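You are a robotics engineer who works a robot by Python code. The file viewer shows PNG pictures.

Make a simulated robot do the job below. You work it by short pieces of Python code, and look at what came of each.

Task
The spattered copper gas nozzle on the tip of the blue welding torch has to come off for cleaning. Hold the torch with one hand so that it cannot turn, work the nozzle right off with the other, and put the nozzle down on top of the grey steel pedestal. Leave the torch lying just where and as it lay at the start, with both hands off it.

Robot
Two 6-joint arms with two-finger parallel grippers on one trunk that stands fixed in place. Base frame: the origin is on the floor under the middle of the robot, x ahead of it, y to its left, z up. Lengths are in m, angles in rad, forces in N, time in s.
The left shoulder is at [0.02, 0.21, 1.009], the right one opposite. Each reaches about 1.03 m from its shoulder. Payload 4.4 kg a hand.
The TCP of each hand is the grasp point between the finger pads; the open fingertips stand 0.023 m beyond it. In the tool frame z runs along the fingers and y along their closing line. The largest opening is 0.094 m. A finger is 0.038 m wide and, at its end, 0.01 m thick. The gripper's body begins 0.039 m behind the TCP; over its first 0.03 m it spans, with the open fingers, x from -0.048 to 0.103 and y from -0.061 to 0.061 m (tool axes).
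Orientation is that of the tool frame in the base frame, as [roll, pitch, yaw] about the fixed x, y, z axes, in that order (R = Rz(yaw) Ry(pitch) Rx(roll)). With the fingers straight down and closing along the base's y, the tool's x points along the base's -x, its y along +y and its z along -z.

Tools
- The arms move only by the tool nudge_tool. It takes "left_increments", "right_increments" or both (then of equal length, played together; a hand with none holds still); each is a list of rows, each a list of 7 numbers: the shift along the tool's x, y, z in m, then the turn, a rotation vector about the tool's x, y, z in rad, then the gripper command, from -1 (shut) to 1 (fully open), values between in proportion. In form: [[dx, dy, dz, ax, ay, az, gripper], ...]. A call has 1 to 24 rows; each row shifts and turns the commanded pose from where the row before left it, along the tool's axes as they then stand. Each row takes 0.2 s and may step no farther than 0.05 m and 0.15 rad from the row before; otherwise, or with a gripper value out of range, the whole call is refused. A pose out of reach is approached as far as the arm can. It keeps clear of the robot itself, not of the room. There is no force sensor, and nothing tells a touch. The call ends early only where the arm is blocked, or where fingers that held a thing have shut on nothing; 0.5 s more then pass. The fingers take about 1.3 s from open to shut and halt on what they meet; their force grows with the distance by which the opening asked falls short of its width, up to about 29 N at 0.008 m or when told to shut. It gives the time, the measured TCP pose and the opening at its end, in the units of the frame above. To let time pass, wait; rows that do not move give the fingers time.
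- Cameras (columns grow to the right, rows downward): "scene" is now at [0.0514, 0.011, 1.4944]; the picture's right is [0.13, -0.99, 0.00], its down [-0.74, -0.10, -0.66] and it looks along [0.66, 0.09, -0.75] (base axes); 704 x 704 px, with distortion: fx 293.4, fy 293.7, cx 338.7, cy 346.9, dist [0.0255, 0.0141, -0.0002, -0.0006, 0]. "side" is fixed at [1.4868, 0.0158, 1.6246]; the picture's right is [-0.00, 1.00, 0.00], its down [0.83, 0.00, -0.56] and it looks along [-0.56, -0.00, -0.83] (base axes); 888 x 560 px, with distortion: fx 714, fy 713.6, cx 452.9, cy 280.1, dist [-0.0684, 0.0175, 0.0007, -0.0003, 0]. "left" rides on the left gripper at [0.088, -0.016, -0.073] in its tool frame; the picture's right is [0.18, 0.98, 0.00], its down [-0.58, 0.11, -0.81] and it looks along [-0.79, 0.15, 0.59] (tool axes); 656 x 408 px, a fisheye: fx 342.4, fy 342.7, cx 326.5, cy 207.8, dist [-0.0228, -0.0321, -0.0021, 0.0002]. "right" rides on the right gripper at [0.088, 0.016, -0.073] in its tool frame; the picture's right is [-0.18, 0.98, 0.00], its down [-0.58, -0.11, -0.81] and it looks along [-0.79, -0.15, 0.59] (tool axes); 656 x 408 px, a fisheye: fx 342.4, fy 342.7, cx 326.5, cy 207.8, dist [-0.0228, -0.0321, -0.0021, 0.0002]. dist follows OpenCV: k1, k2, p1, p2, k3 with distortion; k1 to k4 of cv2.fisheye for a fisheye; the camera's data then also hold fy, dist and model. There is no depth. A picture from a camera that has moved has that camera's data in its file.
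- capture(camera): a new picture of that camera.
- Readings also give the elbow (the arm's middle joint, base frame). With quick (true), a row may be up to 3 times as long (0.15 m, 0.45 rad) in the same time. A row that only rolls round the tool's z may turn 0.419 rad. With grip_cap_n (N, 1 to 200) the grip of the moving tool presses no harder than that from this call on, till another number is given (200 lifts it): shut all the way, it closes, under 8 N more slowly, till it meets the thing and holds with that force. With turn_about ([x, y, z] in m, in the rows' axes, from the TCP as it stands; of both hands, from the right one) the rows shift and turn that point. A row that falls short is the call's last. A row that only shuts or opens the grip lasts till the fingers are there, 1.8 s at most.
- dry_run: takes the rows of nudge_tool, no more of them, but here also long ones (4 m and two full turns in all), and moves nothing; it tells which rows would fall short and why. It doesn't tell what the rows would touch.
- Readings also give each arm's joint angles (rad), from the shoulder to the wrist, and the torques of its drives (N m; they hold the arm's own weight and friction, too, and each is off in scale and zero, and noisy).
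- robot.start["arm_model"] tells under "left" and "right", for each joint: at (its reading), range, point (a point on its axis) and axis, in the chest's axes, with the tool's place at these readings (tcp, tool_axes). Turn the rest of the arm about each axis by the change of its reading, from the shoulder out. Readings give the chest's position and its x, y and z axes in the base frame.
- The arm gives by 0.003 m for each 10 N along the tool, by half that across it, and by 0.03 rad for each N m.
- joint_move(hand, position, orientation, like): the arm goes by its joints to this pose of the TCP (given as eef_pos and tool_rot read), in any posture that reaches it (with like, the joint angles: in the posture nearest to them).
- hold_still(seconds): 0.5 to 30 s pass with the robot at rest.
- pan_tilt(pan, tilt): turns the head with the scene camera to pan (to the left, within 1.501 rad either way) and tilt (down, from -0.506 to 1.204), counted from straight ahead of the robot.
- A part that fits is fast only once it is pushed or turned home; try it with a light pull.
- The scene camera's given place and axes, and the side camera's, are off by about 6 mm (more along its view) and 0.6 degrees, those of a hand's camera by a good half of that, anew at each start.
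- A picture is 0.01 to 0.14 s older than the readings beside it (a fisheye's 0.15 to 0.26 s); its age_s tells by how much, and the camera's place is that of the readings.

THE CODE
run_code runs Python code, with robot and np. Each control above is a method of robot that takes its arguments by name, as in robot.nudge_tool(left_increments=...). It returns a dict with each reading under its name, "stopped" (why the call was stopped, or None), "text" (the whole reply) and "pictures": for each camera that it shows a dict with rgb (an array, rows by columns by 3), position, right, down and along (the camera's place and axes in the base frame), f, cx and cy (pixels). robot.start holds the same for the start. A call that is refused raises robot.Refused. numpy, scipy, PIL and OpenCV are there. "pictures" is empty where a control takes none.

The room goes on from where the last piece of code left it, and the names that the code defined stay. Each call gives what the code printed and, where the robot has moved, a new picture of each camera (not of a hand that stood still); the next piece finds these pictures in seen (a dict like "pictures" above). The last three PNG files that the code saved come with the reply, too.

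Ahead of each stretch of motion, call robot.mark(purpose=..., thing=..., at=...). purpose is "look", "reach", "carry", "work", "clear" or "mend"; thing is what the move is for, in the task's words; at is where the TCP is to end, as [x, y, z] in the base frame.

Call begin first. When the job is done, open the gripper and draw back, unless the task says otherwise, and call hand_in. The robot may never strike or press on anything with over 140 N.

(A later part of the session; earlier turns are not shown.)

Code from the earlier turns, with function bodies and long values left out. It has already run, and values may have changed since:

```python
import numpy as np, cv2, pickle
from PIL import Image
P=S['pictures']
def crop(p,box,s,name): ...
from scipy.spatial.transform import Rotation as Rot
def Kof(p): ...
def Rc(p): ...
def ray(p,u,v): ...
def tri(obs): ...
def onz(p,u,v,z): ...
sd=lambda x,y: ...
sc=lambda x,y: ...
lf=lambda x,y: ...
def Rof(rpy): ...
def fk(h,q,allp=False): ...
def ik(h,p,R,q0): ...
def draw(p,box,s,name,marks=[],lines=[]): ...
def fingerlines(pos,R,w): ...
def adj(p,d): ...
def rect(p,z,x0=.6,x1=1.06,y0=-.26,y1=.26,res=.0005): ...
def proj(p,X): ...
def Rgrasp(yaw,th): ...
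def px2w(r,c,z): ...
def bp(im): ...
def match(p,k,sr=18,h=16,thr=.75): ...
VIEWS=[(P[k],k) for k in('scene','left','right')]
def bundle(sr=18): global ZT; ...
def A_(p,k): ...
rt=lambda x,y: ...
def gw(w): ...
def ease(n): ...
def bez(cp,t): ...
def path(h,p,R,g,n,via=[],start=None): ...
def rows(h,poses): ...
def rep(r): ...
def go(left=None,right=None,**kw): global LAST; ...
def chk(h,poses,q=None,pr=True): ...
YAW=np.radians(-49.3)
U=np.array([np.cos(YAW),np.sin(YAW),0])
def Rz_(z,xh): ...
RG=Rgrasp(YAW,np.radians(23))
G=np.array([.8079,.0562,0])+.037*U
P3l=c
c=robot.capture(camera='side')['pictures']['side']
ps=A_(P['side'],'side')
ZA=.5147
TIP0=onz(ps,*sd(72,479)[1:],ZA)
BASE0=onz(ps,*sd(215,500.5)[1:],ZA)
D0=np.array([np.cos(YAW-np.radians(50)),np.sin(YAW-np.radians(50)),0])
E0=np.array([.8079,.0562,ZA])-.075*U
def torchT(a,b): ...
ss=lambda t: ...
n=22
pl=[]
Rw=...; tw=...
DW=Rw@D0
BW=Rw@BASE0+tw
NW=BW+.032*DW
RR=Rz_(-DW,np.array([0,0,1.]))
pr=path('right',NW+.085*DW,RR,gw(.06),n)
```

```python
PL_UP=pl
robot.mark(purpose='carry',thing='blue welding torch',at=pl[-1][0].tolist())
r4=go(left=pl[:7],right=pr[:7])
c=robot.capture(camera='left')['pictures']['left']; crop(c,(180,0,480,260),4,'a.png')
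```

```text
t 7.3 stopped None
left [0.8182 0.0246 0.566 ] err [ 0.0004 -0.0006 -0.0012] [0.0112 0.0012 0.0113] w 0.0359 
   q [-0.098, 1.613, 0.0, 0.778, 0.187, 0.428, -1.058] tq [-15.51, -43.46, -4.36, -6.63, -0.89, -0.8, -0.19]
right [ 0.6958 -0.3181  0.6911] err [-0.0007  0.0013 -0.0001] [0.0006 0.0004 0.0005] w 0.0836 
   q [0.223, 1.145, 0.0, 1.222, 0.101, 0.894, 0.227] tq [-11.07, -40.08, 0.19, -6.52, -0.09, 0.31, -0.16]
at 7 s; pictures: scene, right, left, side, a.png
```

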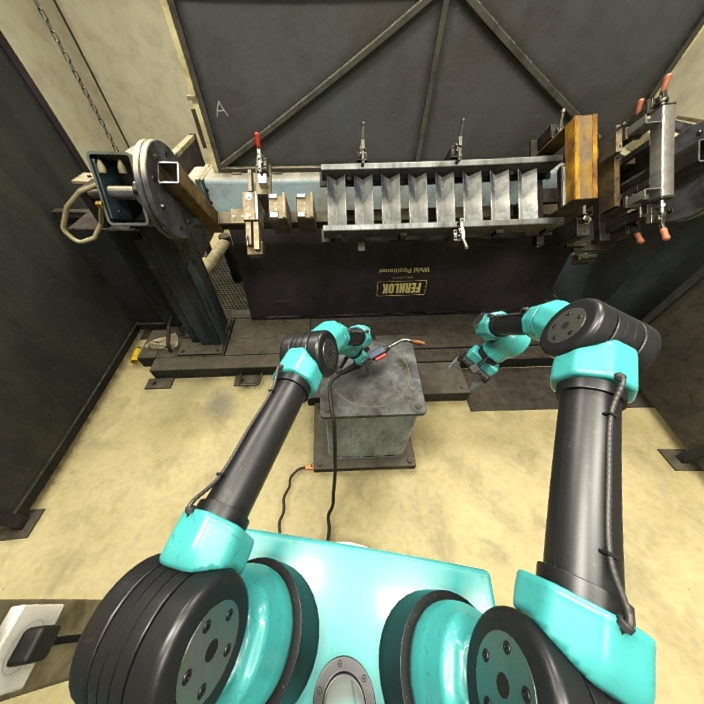

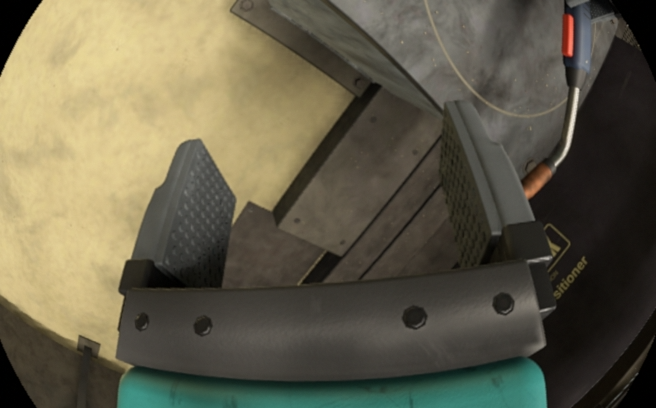

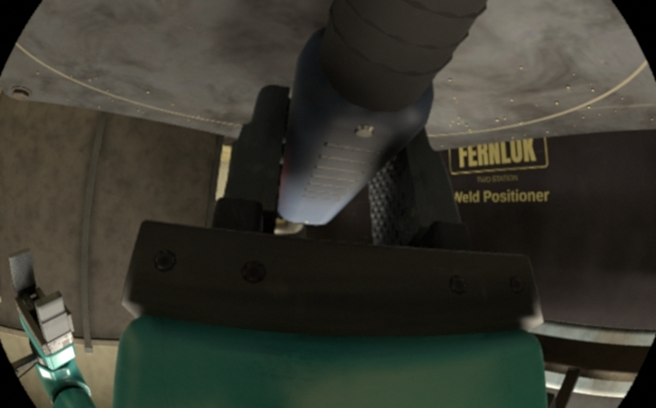

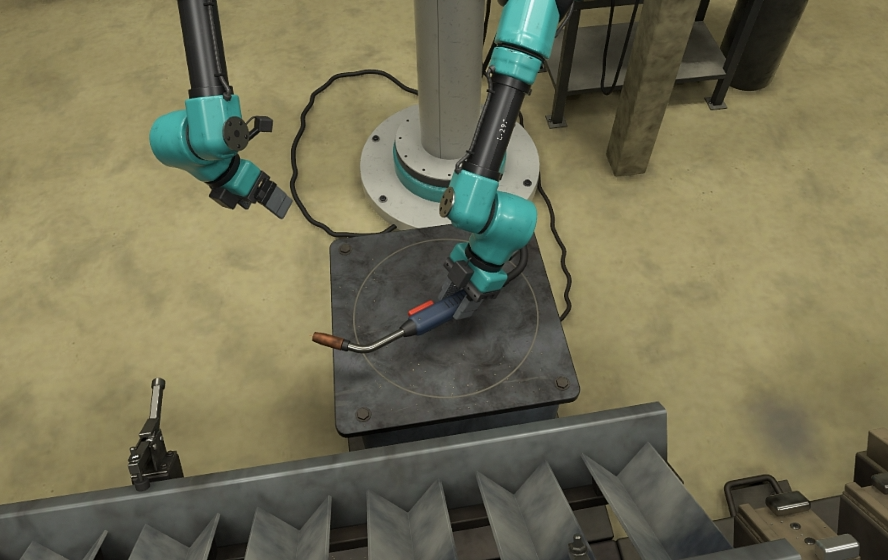

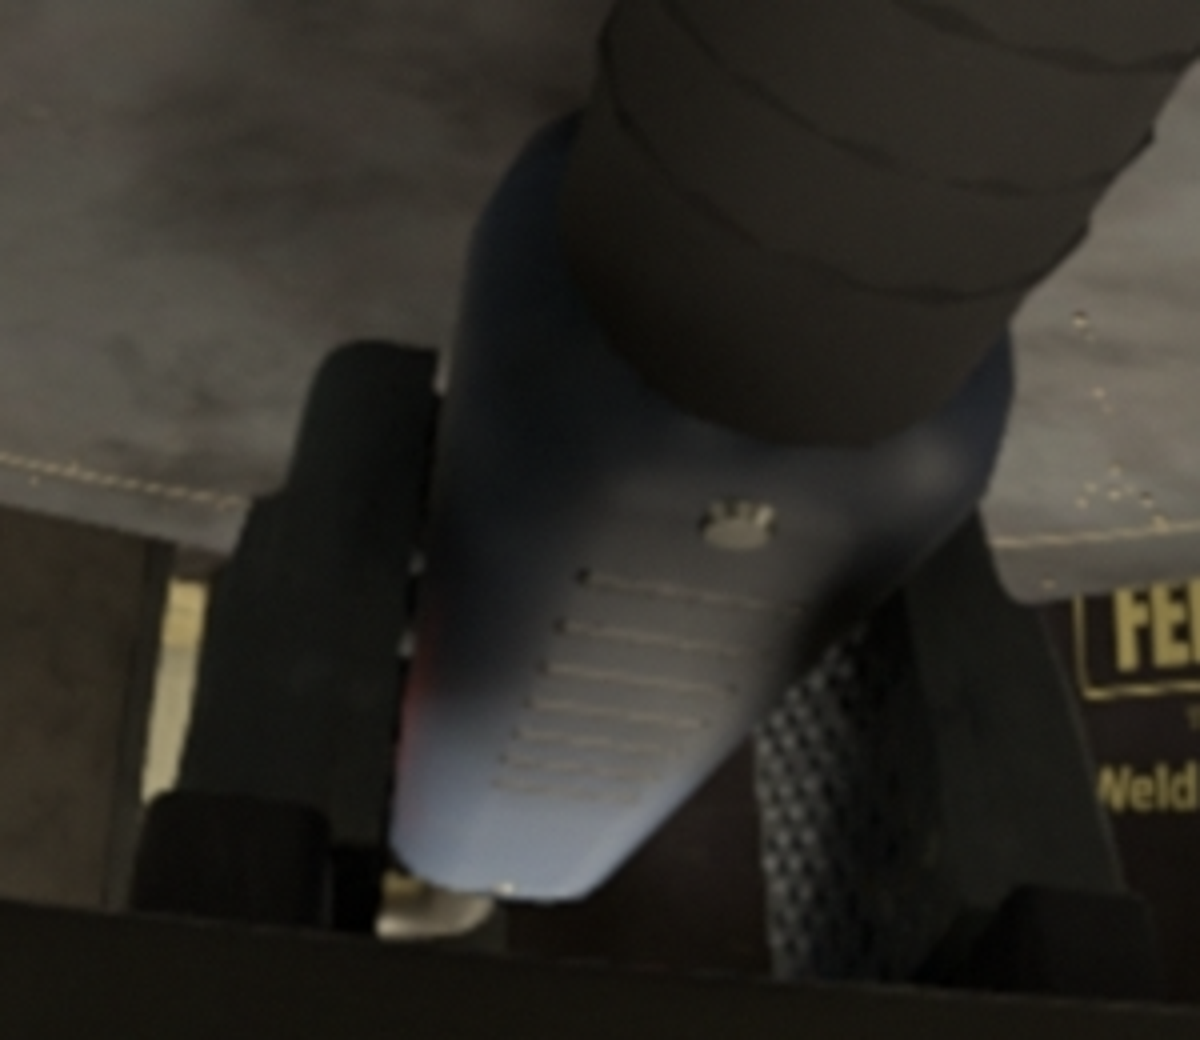

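```python
P4=dict(seen)
r5=go(left=pl[7:],right=pr[7:])
def cap(k): return robot.capture(camera=k)['pictures'][k]
P5={k:cap(k) for k in('right','left','side','scene')}
def nozlines(B,D,r=.01,L=.0506):
    R=Rz_(D,np.array([0,0.1,1.])); a=np.linspace(0,2*np.pi,30); C=np.outer(np.cos(a),R[:,0])+np.outer(np.sin(a),R[:,1])
    return [B+r*C,B+L*D+.0075*C,np.linspace(B-.03*D,B+(L+.01)*D,10)]
draw(A_(P5['right'],'right'),(220,0,520,200),4,'a.png',lines=nozlines(BW,DW))
draw(A_(P5['side'],'side'),(230,170,450,320),5,'b.png',lines=nozlines(BW,DW))
```

```text
t 10.7 stopped None
left [0.7642 0.0106 0.5879] err [-0.0012 -0.0018 -0.001 ] [0.0029 0.0054 0.0092] w 0.0359 
   q [-0.075, 1.522, 0.0, 0.913, 0.518, 0.583, -1.677] tq [-15.18, -43.04, -3.59, -5.27, -0.5, 0.01, -0.26]
right [ 0.7223 -0.2962  0.6496] err [-0.0008  0.     -0.0001] [ 0.      0.0028 -0.0013] w 0.0613 
   q [0.483, 1.333, 0.0, 1.105, 1.429, 1.1, 0.562] tq [-10.42, -40.19, 1.43, -5.31, 0.89, 1.16, -0.13]
at 11 s; pictures: scene, right, left, side, a.png, b.png
```

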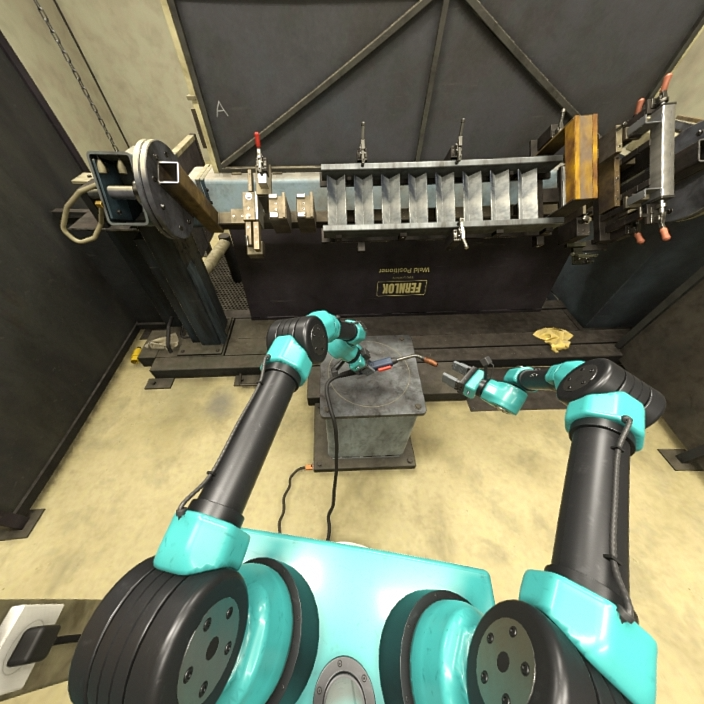

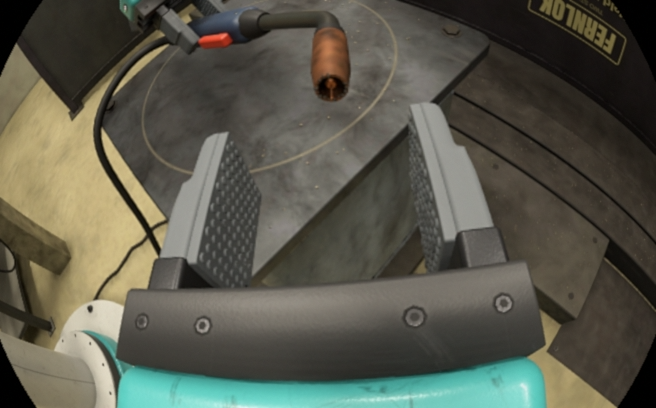

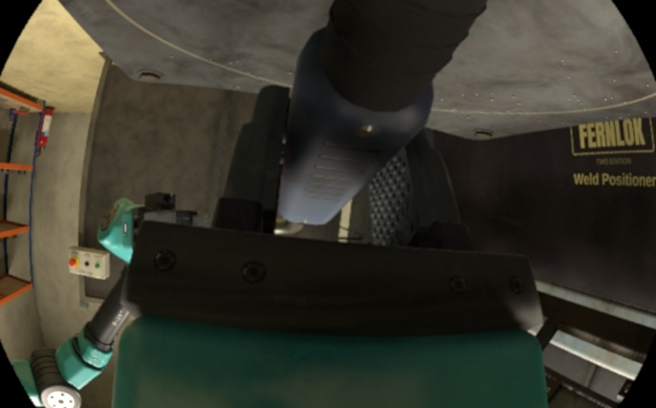

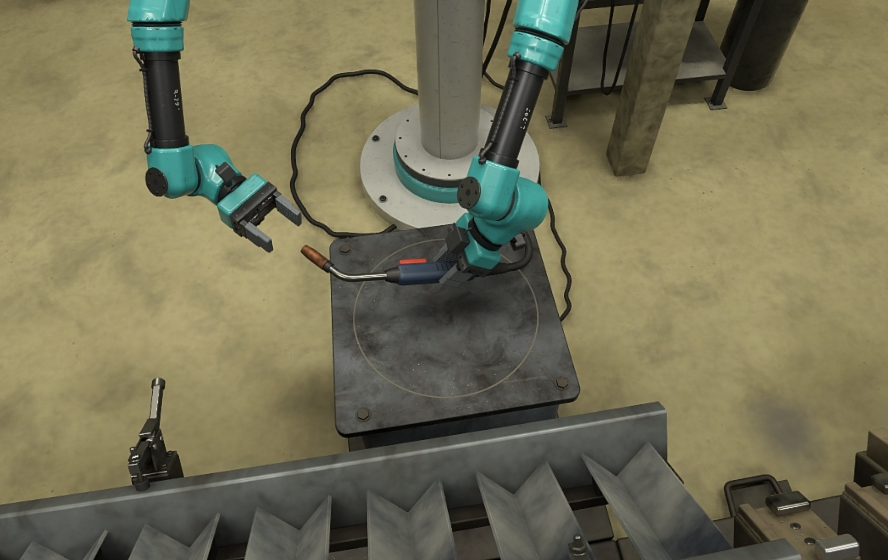

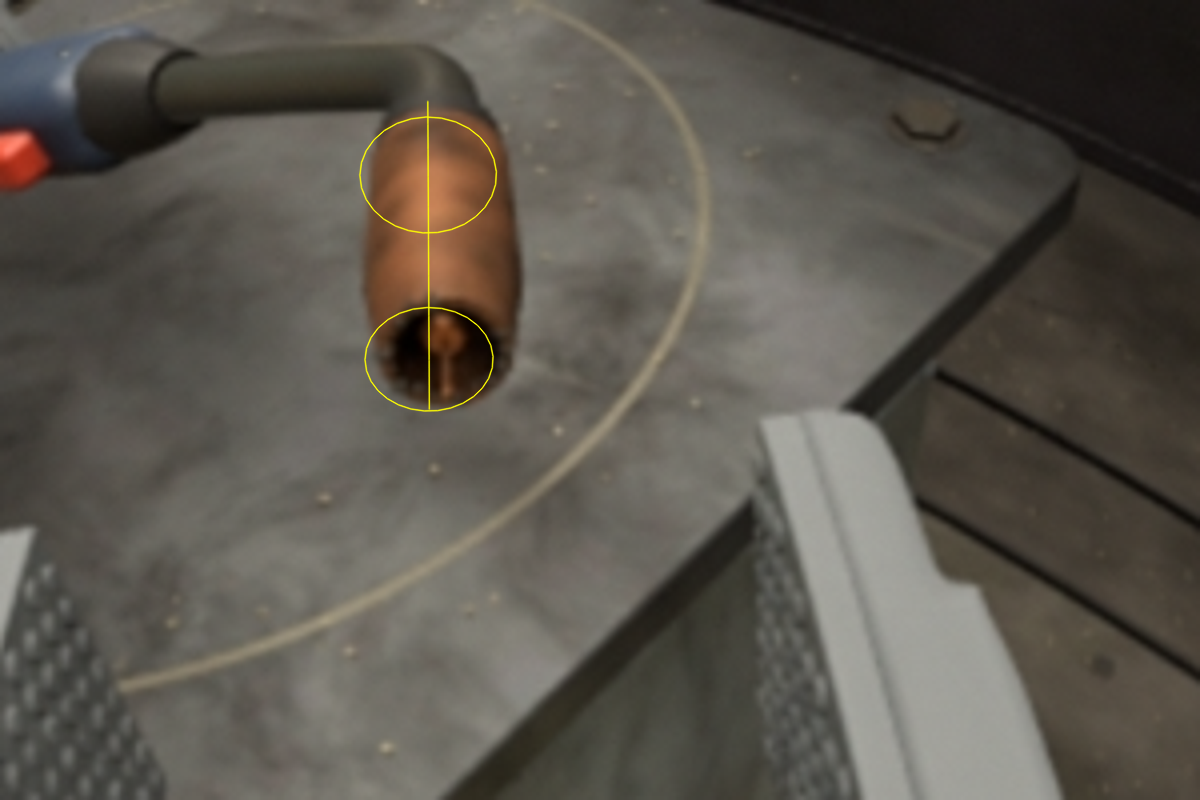

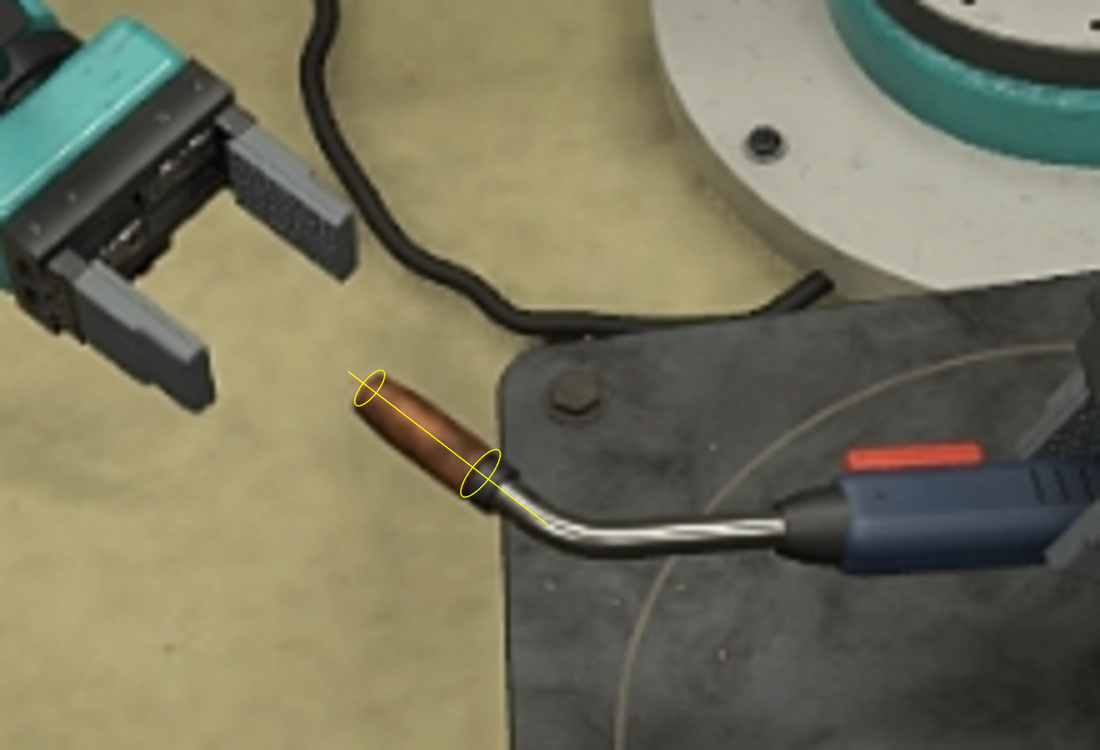

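```python
Rzr=lambda a:Rot.from_rotvec([0,0,a]).as_matrix()
NW1=NW+.0013*RR[:,1]
robot.mark(purpose='reach',thing='copper gas nozzle',at=NW1.tolist())
pr=path('right',NW1+.035*DW,RR@Rzr(1.57),gw(.05),14)
r6=go(right=pr)
P6={k:cap(k) for k in('right','side')}
draw(A_(P6['right'],'right'),(220,20,450,220),5,'a.png',lines=nozlines(BW,DW))
draw(A_(P6['side'],'side'),(230,170,450,320),5,'b.png',lines=nozlines(BW,DW))
```

```text
t 14.0 stopped None
left [0.7643 0.0106 0.5879] err [-0.0011 -0.0018 -0.001 ] [0.0029 0.0054 0.0092] w 0.0359 
   q [-0.075, 1.522, 0.0, 0.913, 0.518, 0.583, -1.677] tq [-14.98, -43.03, -3.2, -4.61, -0.36, 0.07, -0.39]
right [ 0.7523 -0.2565  0.6421] err [-0.001   0.0007  0.0007] [ 0.0018  0.0059 -0.005 ] w 0.0491 
   q [0.422, 1.391, 0.0, 1.023, 1.459, 1.059, 2.169] tq [-11.4, -40.02, 0.31, -5.5, 1.01, 1.17, -0.17]
at 14 s; pictures: scene, right, side, a.png, b.png
```

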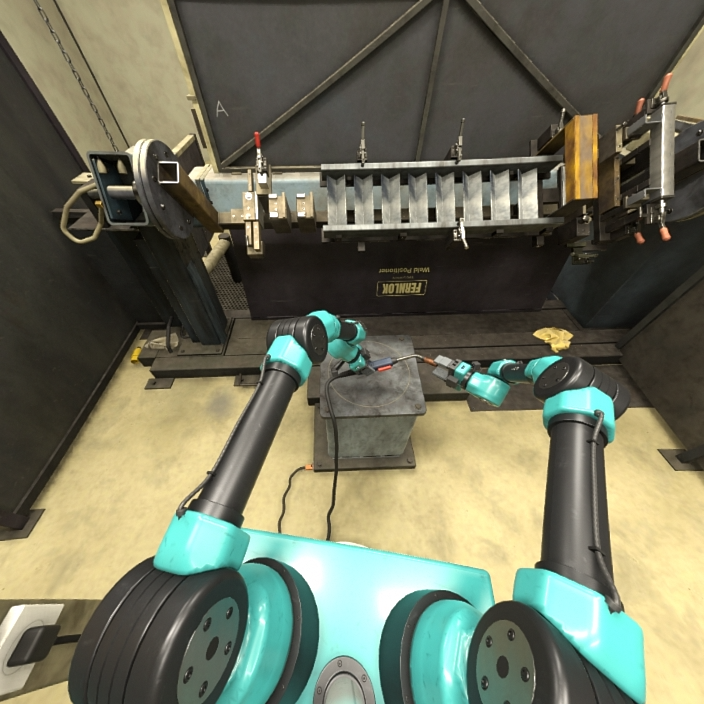

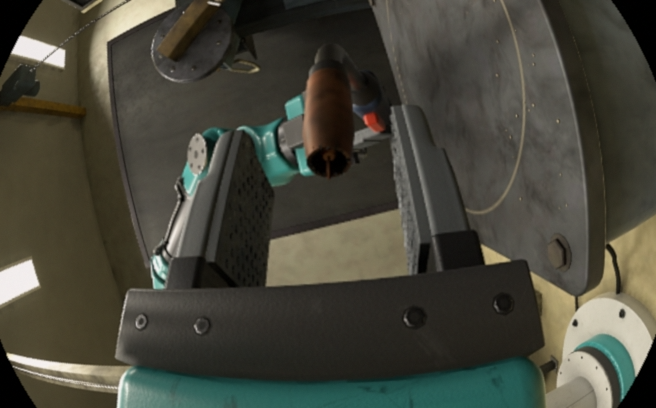

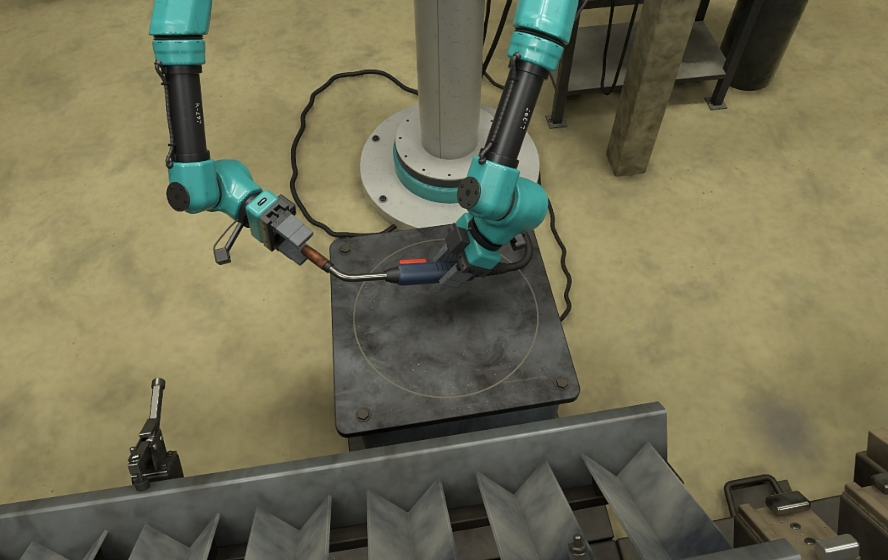

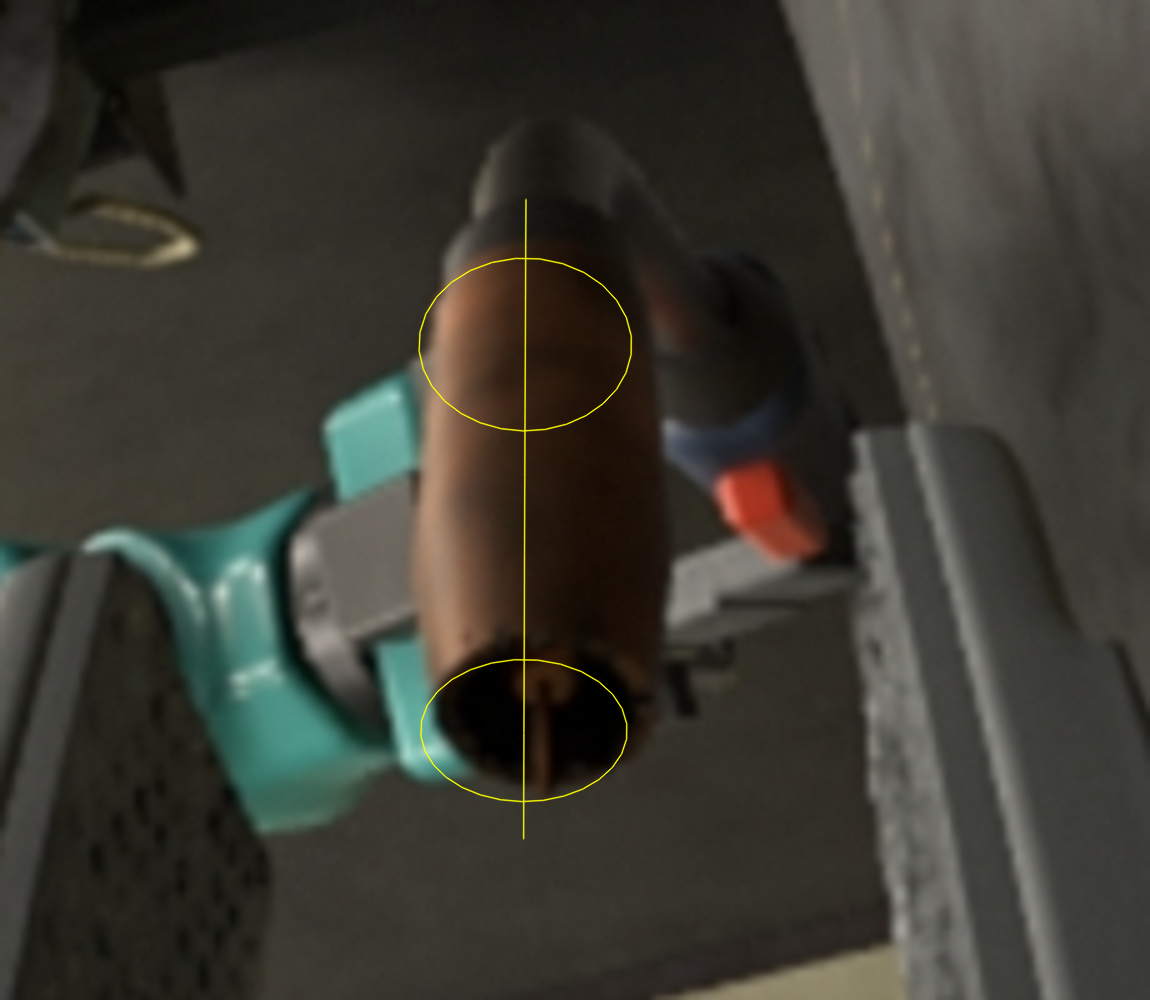

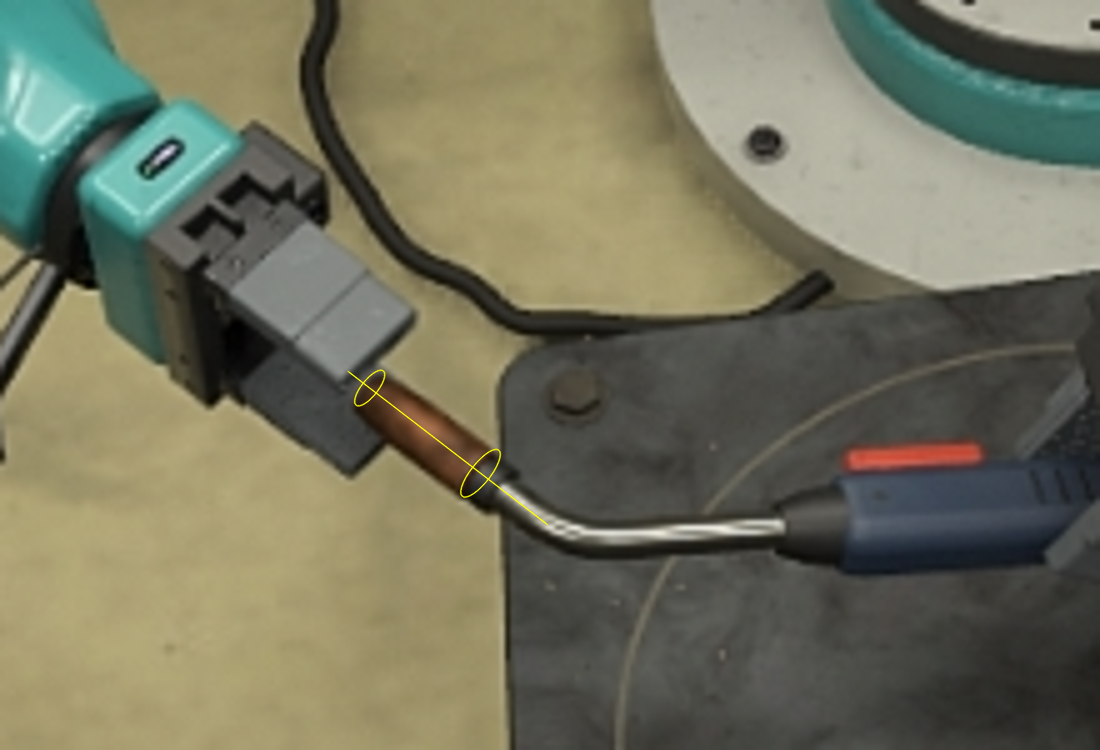

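```python
VIEWS+= [(P4['right'],'right'),(P5['right'],'right'),(P6['right'],'right')]
bundle(10); bundle(5)
a5=lambda x,y:(A_(P5['right'],'right'),220+(x+.5)/4-.5,(y+.5)/4-.5)
a6=lambda x,y:(A_(P6['right'],'right'),220+(x+.5)/5-.5,20+(y+.5)/5-.5)
tip,e1=tri([a5(446,353),a6(543,712)]); base,e2=tri([a5(441,168),a6(544,330)])
print(tip,e1,base,e2,np.linalg.norm(tip-base)); D1=(tip-base)/np.linalg.norm(tip-base)
print('dir',D1,DW,D1@RR,'tip rel',(tip-NW)@RR,'base rel',(base-NW)@RR)
for r,pp,cs in((r5,a5,[(35,528),(758,419)]),(r6,a6,[(113,555),(855,433)])):
    R=Rof(r['right_tool_rot']); t=np.array(r['right_eef_pos']); tf,Rf=fk('right',r['right_joint angles'])
    print('tcp rel',(t-NW)@RR,(tf-NW)@RR,'z',R[:,2]@RR,Rf[:,2]@RR)
    for c in cs:
        o,d=ray(*pp(*c)); o=R.T@(o-t); d=R.T@d; print(o,o+d*(.023-o[2])/d[2])
```

```text
scene 176 0.05
left 98 0.12
right 84 0.14
left 87 0.22
right 31 0.2
right 78 0.18
right 73 0.21
scene [-0.0025 -0.0018  0.0067 -0.0001 -0.0064  0.0019] [0.0031 0.0031 0.0027 0.0027 0.0027 0.0024]
right [-0.0002 -0.0042  0.0015 -0.0044  0.0022 -0.0039] [0.0005 0.0006 0.0007 0.0013 0.0011 0.0012]
left [-0.0022  0.0034 -0.0018 -0.0083  0.0022 -0.0029] [0.0011 0.0008 0.0008 0.0014 0.0016 0.0012]
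side [-0.0018 -0.0047 -0.001  -0.0079  0.0015 -0.0011] [0.0023 0.0019 0.0026 0.0013 0.0016 0.0011]
ZT 0.4999136410517691 0.0007385512838151575
scene 175 0.05
left 98 0.12
right 84 0.14
left 84 0.25
right 31 0.17
right 58 0.2
right 75 0.21
scene [-0.0025 -0.0017  0.0068  0.     -0.0065  0.0021] [0.0031 0.0031 0.0027 0.0027 0.0027 0.0024]
right [-0.0001 -0.0043  0.0015 -0.0044  0.0021 -0.0037] [0.0005 0.0006 0.0007 0.0013 0.0011 0.0012]
left [-0.0022  0.0032 -0.0019 -0.0084  0.0026 -0.0029] [0.0011 0.0008 0.0008 0.0014 0.0016 0.0012]
side [-0.0025 -0.0043 -0.0013 -0.0077  0.0022 -0.0012] [0.0023 0.0019 0.0026 0.0013 0.0017 0.0011]
ZT 0.49977111583158706 0.0007409003911016344
[ 0.7636 -0.243   0.6375] [array([-0.5,  0.9]), array([-1. , -0.9])] [ 0.7931 -0.2023  0.6289] [array([-0.6,  0.9]), array([-1.1, -0.9])] 0.05098174905098233
dir [-0.5775 -0.7991  0.1671] [-0.5834 -0.795   0.1664] [ 0.0008  0.0073 -1.    ] tip rel [-0.0009  0.0012 -0.017 ] base rel [-0.001   0.0008  0.0339]
tcp rel [-0.0002 -0.0007 -0.0855] [ 0.0017 -0.001  -0.0853] z [-0.0016  0.0009  1.    ] [0.0014 0.0012 1.    ]
[ 0.0897  0.0167 -0.0674] [ 0.0193 -0.0321  0.023 ]
[ 0.0897  0.0167 -0.0674] [0.0196 0.0314 0.023 ]
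tcp rel [ 0.0007  0.     -0.0352] [ 0.0008 -0.0011 -0.035 ] z [-0.0021  0.004   1.    ] [-0.0025  0.0031  1.    ]
[ 0.0892  0.0175 -0.0676] [ 0.0175 -0.0261  0.023 ]
[ 0.0892  0.0175 -0.0676] [0.0188 0.0261 0.023 ]
at 14 s; pictures: none, as the robot has not moved
```

```python
NG=NW+RR@np.array([-.0015,.002,.002]); RR1=Rz_(-(D1+DW)/2,np.array([0,0,1.])); AX=-RR1[:,2]
A0=2.25
pr=path('right',NG,RR1@Rzr(A0),gw(.036),7)
print(robot.dry_run(right_increments=rows('right',pr))['text'])
r7=go(right=pr)
P7={k:cap(k) for k in('right','side','left')}
r8=go(right=[(NG,RR1@Rzr(A0),-1.)])
P8={k:cap(k) for k in('right','side','left')}
def pair(ps,box,s,name):
    ims=[np.array(Image.fromarray(p['rgb']).crop(box).resize(((box[2]-box[0])*s,(box[3]-box[1])*s),Image.BICUBIC)) for p in ps]
    Image.fromarray(np.hstack(ims)).save(name)
pair([P7['right'],P8['right']],(250,50,410,280),4,'a.png')
pair([P7['side'],P8['side']],(270,210,380,300),6,'b.png')
```

```text
every row is in reach
t 16.0 stopped None
left [0.7642 0.0106 0.5879] err [-0.0012 -0.0018 -0.001 ] [0.0029 0.0054 0.0092] w 0.0359 
   q [-0.075, 1.522, 0.0, 0.913, 0.518, 0.583, -1.677] tq [-14.85, -43.28, -4.12, -5.4, -0.47, -0.1, -0.25]
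right [ 0.7755 -0.2261  0.6328] err [ 0.0002  0.0023 -0.0009] [-0.0008 -0.0006  0.0014] w 0.0375 
   q [0.377, 1.447, 0.0, 0.929, 1.463, 1.038, 2.892] tq [-11.44, -40.33, 0.66, -5.57, 0.9, 1.13, -0.1]
t 16.7 stopped None
left [0.7641 0.0108 0.5878] err [-0.0013 -0.0016 -0.0011] [0.0041 0.0049 0.0088] w 0.0359 
   q [-0.075, 1.522, 0.0, 0.915, 0.515, 0.583, -1.676] tq [-15.43, -44.15, -3.92, -6.07, -0.09, -0.12, -0.39]
right [ 0.7756 -0.2266  0.6342] err [0.0003 0.0018 0.0005] [-0.0008 -0.0006  0.0014] w 0.0188 
   q [0.377, 1.447, 0.0, 0.927, 1.461, 1.04, 2.894] tq [-11.81, -39.77, 0.59, -5.03, 0.92, 0.99, -0.19]
at 17 s; pictures: scene, right, side, a.png, b.png
```

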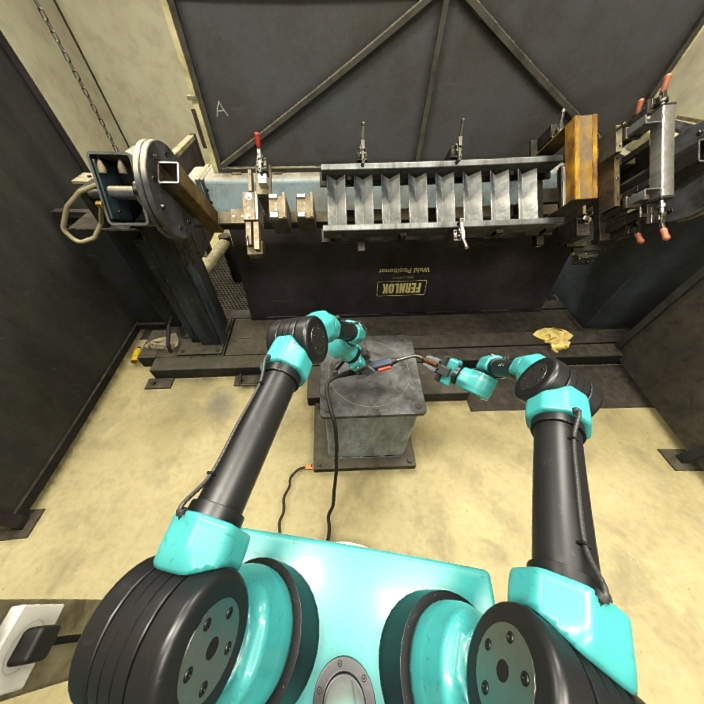

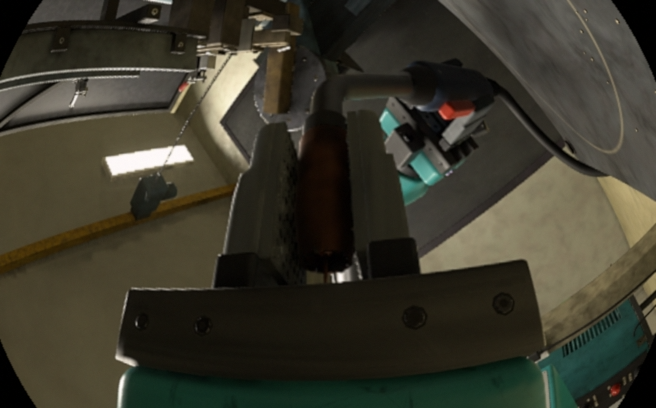

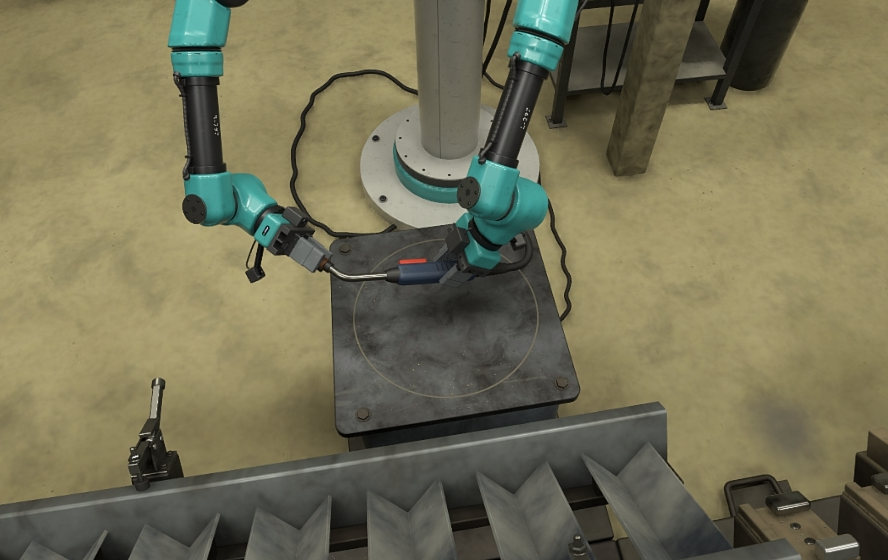

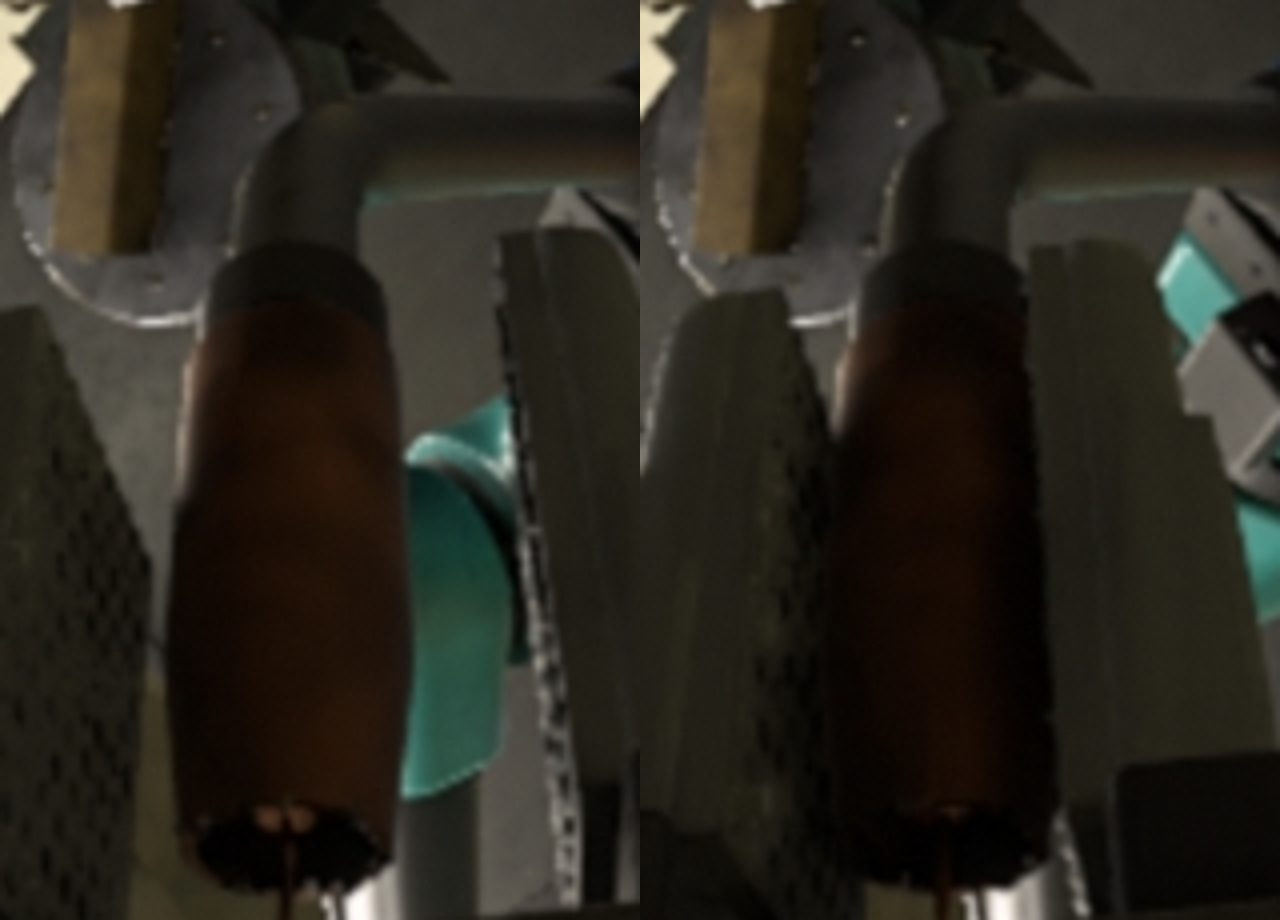

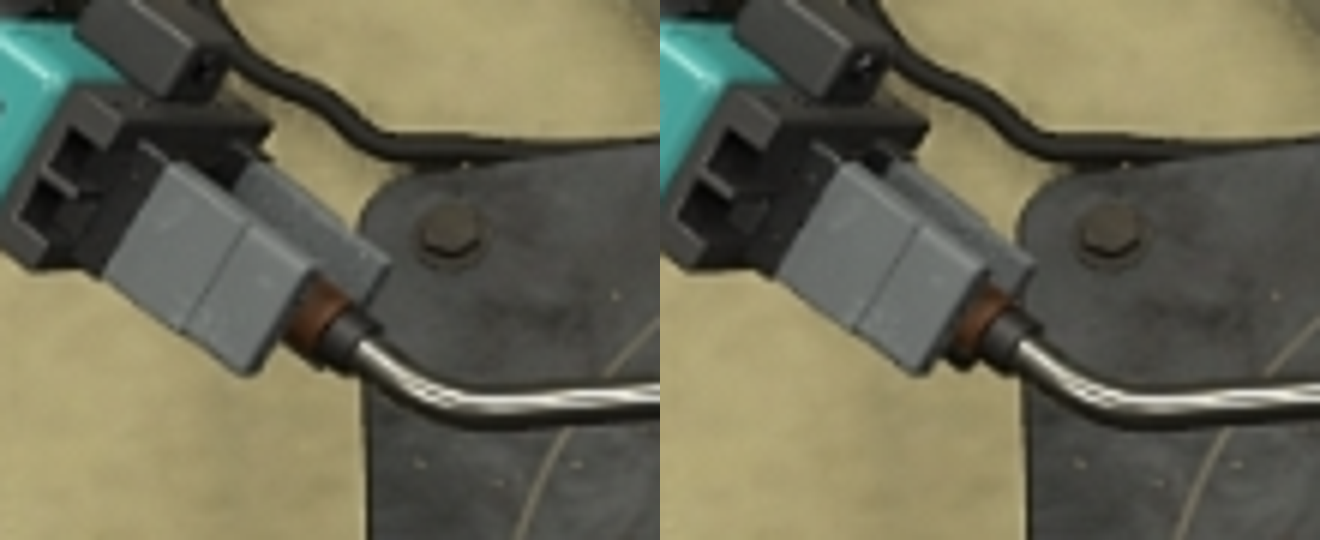

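```python
ANG=A0; OUT=0.
def twist(da,do,n,g=-1.):
    global ANG,OUT
    pr=[(NG+AX*(OUT+do*t),RR1@Rzr(ANG+da*t),g) for t in np.arange(1,n+1)/n]
    r=go(right=pr); ANG+=da; OUT+=do
    print('ANG',ANG,'OUT',OUT,'meas',(np.array(r['right_eef_pos'])-NG)@RR1); return r
def look(prev):
    Q={k:cap(k) for k in('right','side','left')}
    pair([prev['right'],Q['right']],(250,50,410,280),4,'a.png')
    pair([prev['side'],Q['side']],(270,210,380,300),6,'b.png')
    pair([P3l,Q['left']],(250,60,450,250),3,'c.png')
    return Q
robot.mark(purpose='work',thing='copper gas nozzle',at=(NG+.0025*AX).tolist())
r9=twist(-1.1,.0025,8)
P9=look(P8)
```

```text
t 18.7 stopped None
left [0.7642 0.0101 0.5876] err [-0.0012 -0.0023 -0.0013] [0.0059 0.002  0.0013] w 0.0359 
   q [-0.077, 1.522, 0.0, 0.911, 0.515, 0.583, -1.679] tq [-12.21, -46.09, -4.24, -6.36, -0.6, -0.41, -0.08]
right [ 0.7754 -0.2292  0.6343] err [0.0015 0.0012 0.0001] [ 0.0011 -0.      0.0044] w 0.0188 
   q [0.38, 1.443, 0.0, 0.932, 1.459, 1.044, 1.792] tq [-8.74, -41.42, 0.66, -5.6, 0.71, 0.84, -0.15]
ANG 1.15 OUT 0.0025 meas [ 0.0005  0.0005 -0.0007]
at 19 s; pictures: scene, right, side, a.png, b.png, c.png
```

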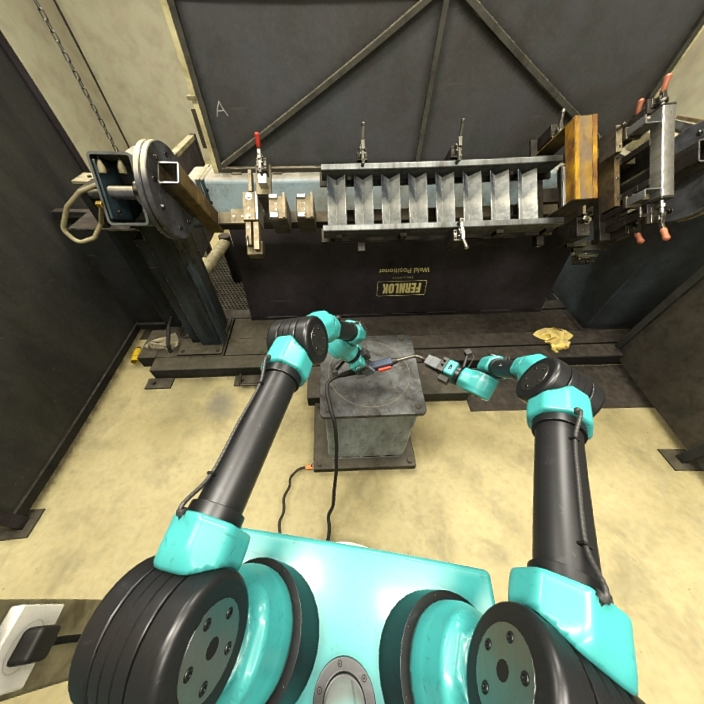

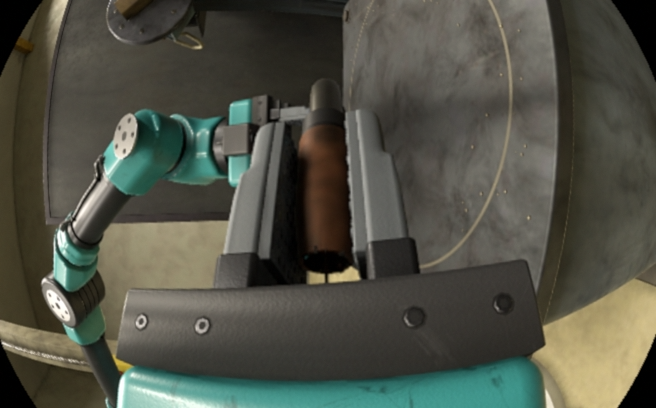

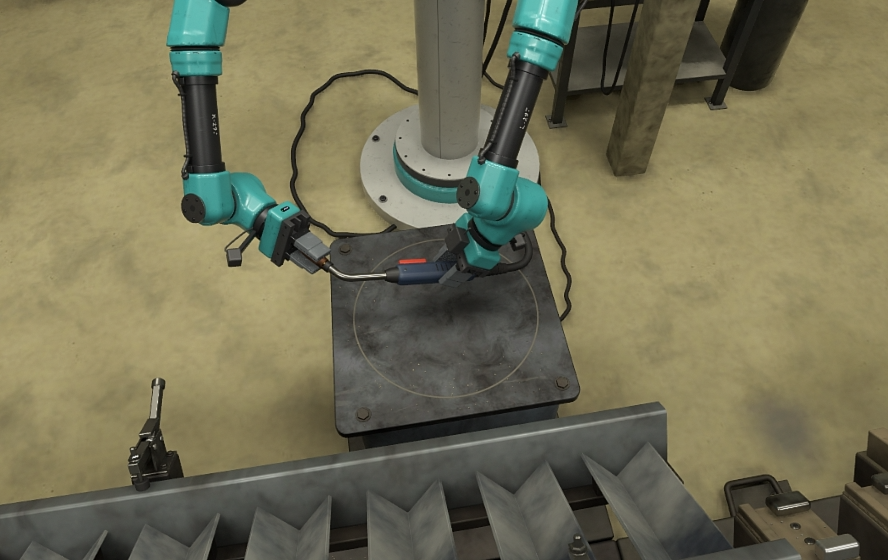

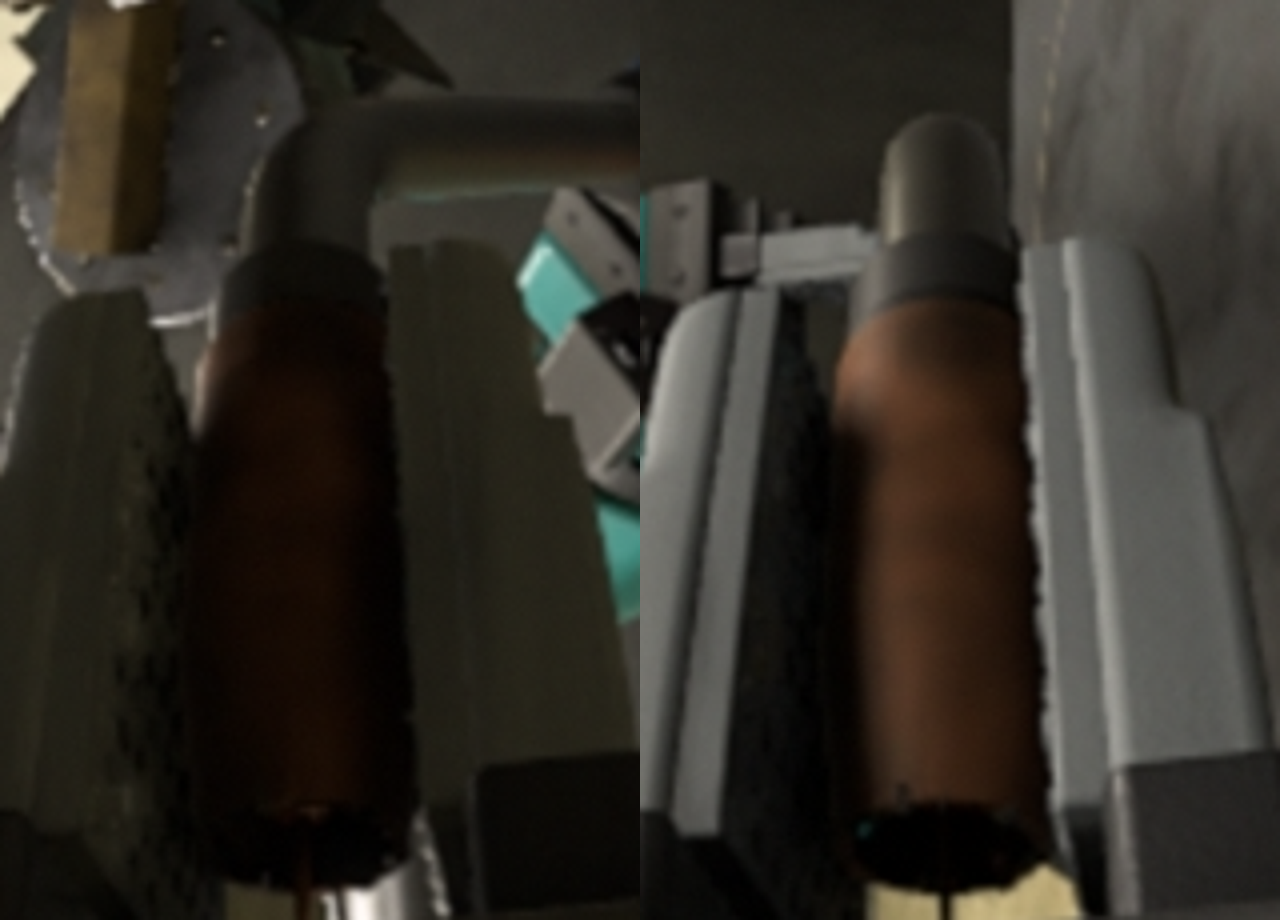

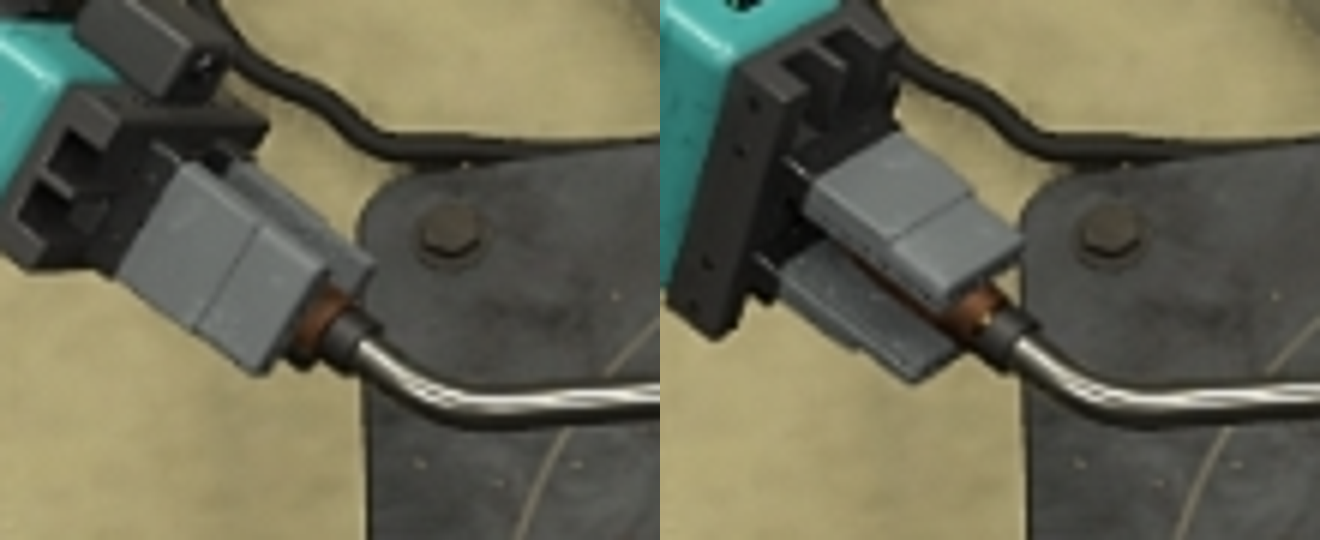

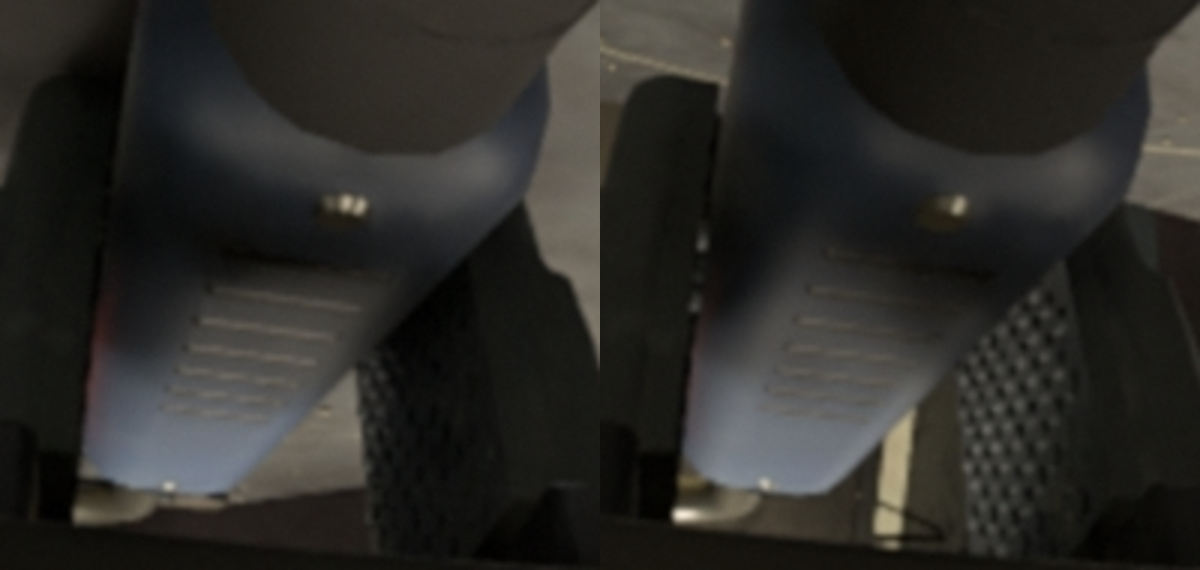

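```python
robot.mark(purpose='work',thing='copper gas nozzle',at=(NG+.0055*AX).tolist())
r10=twist(-1.7,.003,12)
P10=look(P9)
```

```text
t 21.4 stopped None
left [0.7645 0.0102 0.5875] err [-0.0009 -0.0022 -0.0014] [0.0083 0.0009 0.0106] w 0.0359 
   q [-0.077, 1.522, 0.0, 0.915, 0.508, 0.578, -1.67] tq [-13.64, -44.49, -4.32, -6.54, -0.43, -0.05, -0.23]
right [ 0.7716 -0.2306  0.6341] err [-0.0006  0.0022 -0.0006] [-0.0004 -0.0001  0.0026] w 0.0188 
   q [0.384, 1.442, 0.0, 0.935, 1.457, 1.044, 0.091] tq [-9.32, -41.2, 0.64, -5.72, 0.82, 0.62, -0.2]
ANG -0.55 OUT 0.0055 meas [-0.0003 -0.0018 -0.004 ]
at 21 s; pictures: scene, right, side, a.png, b.png, c.png
```

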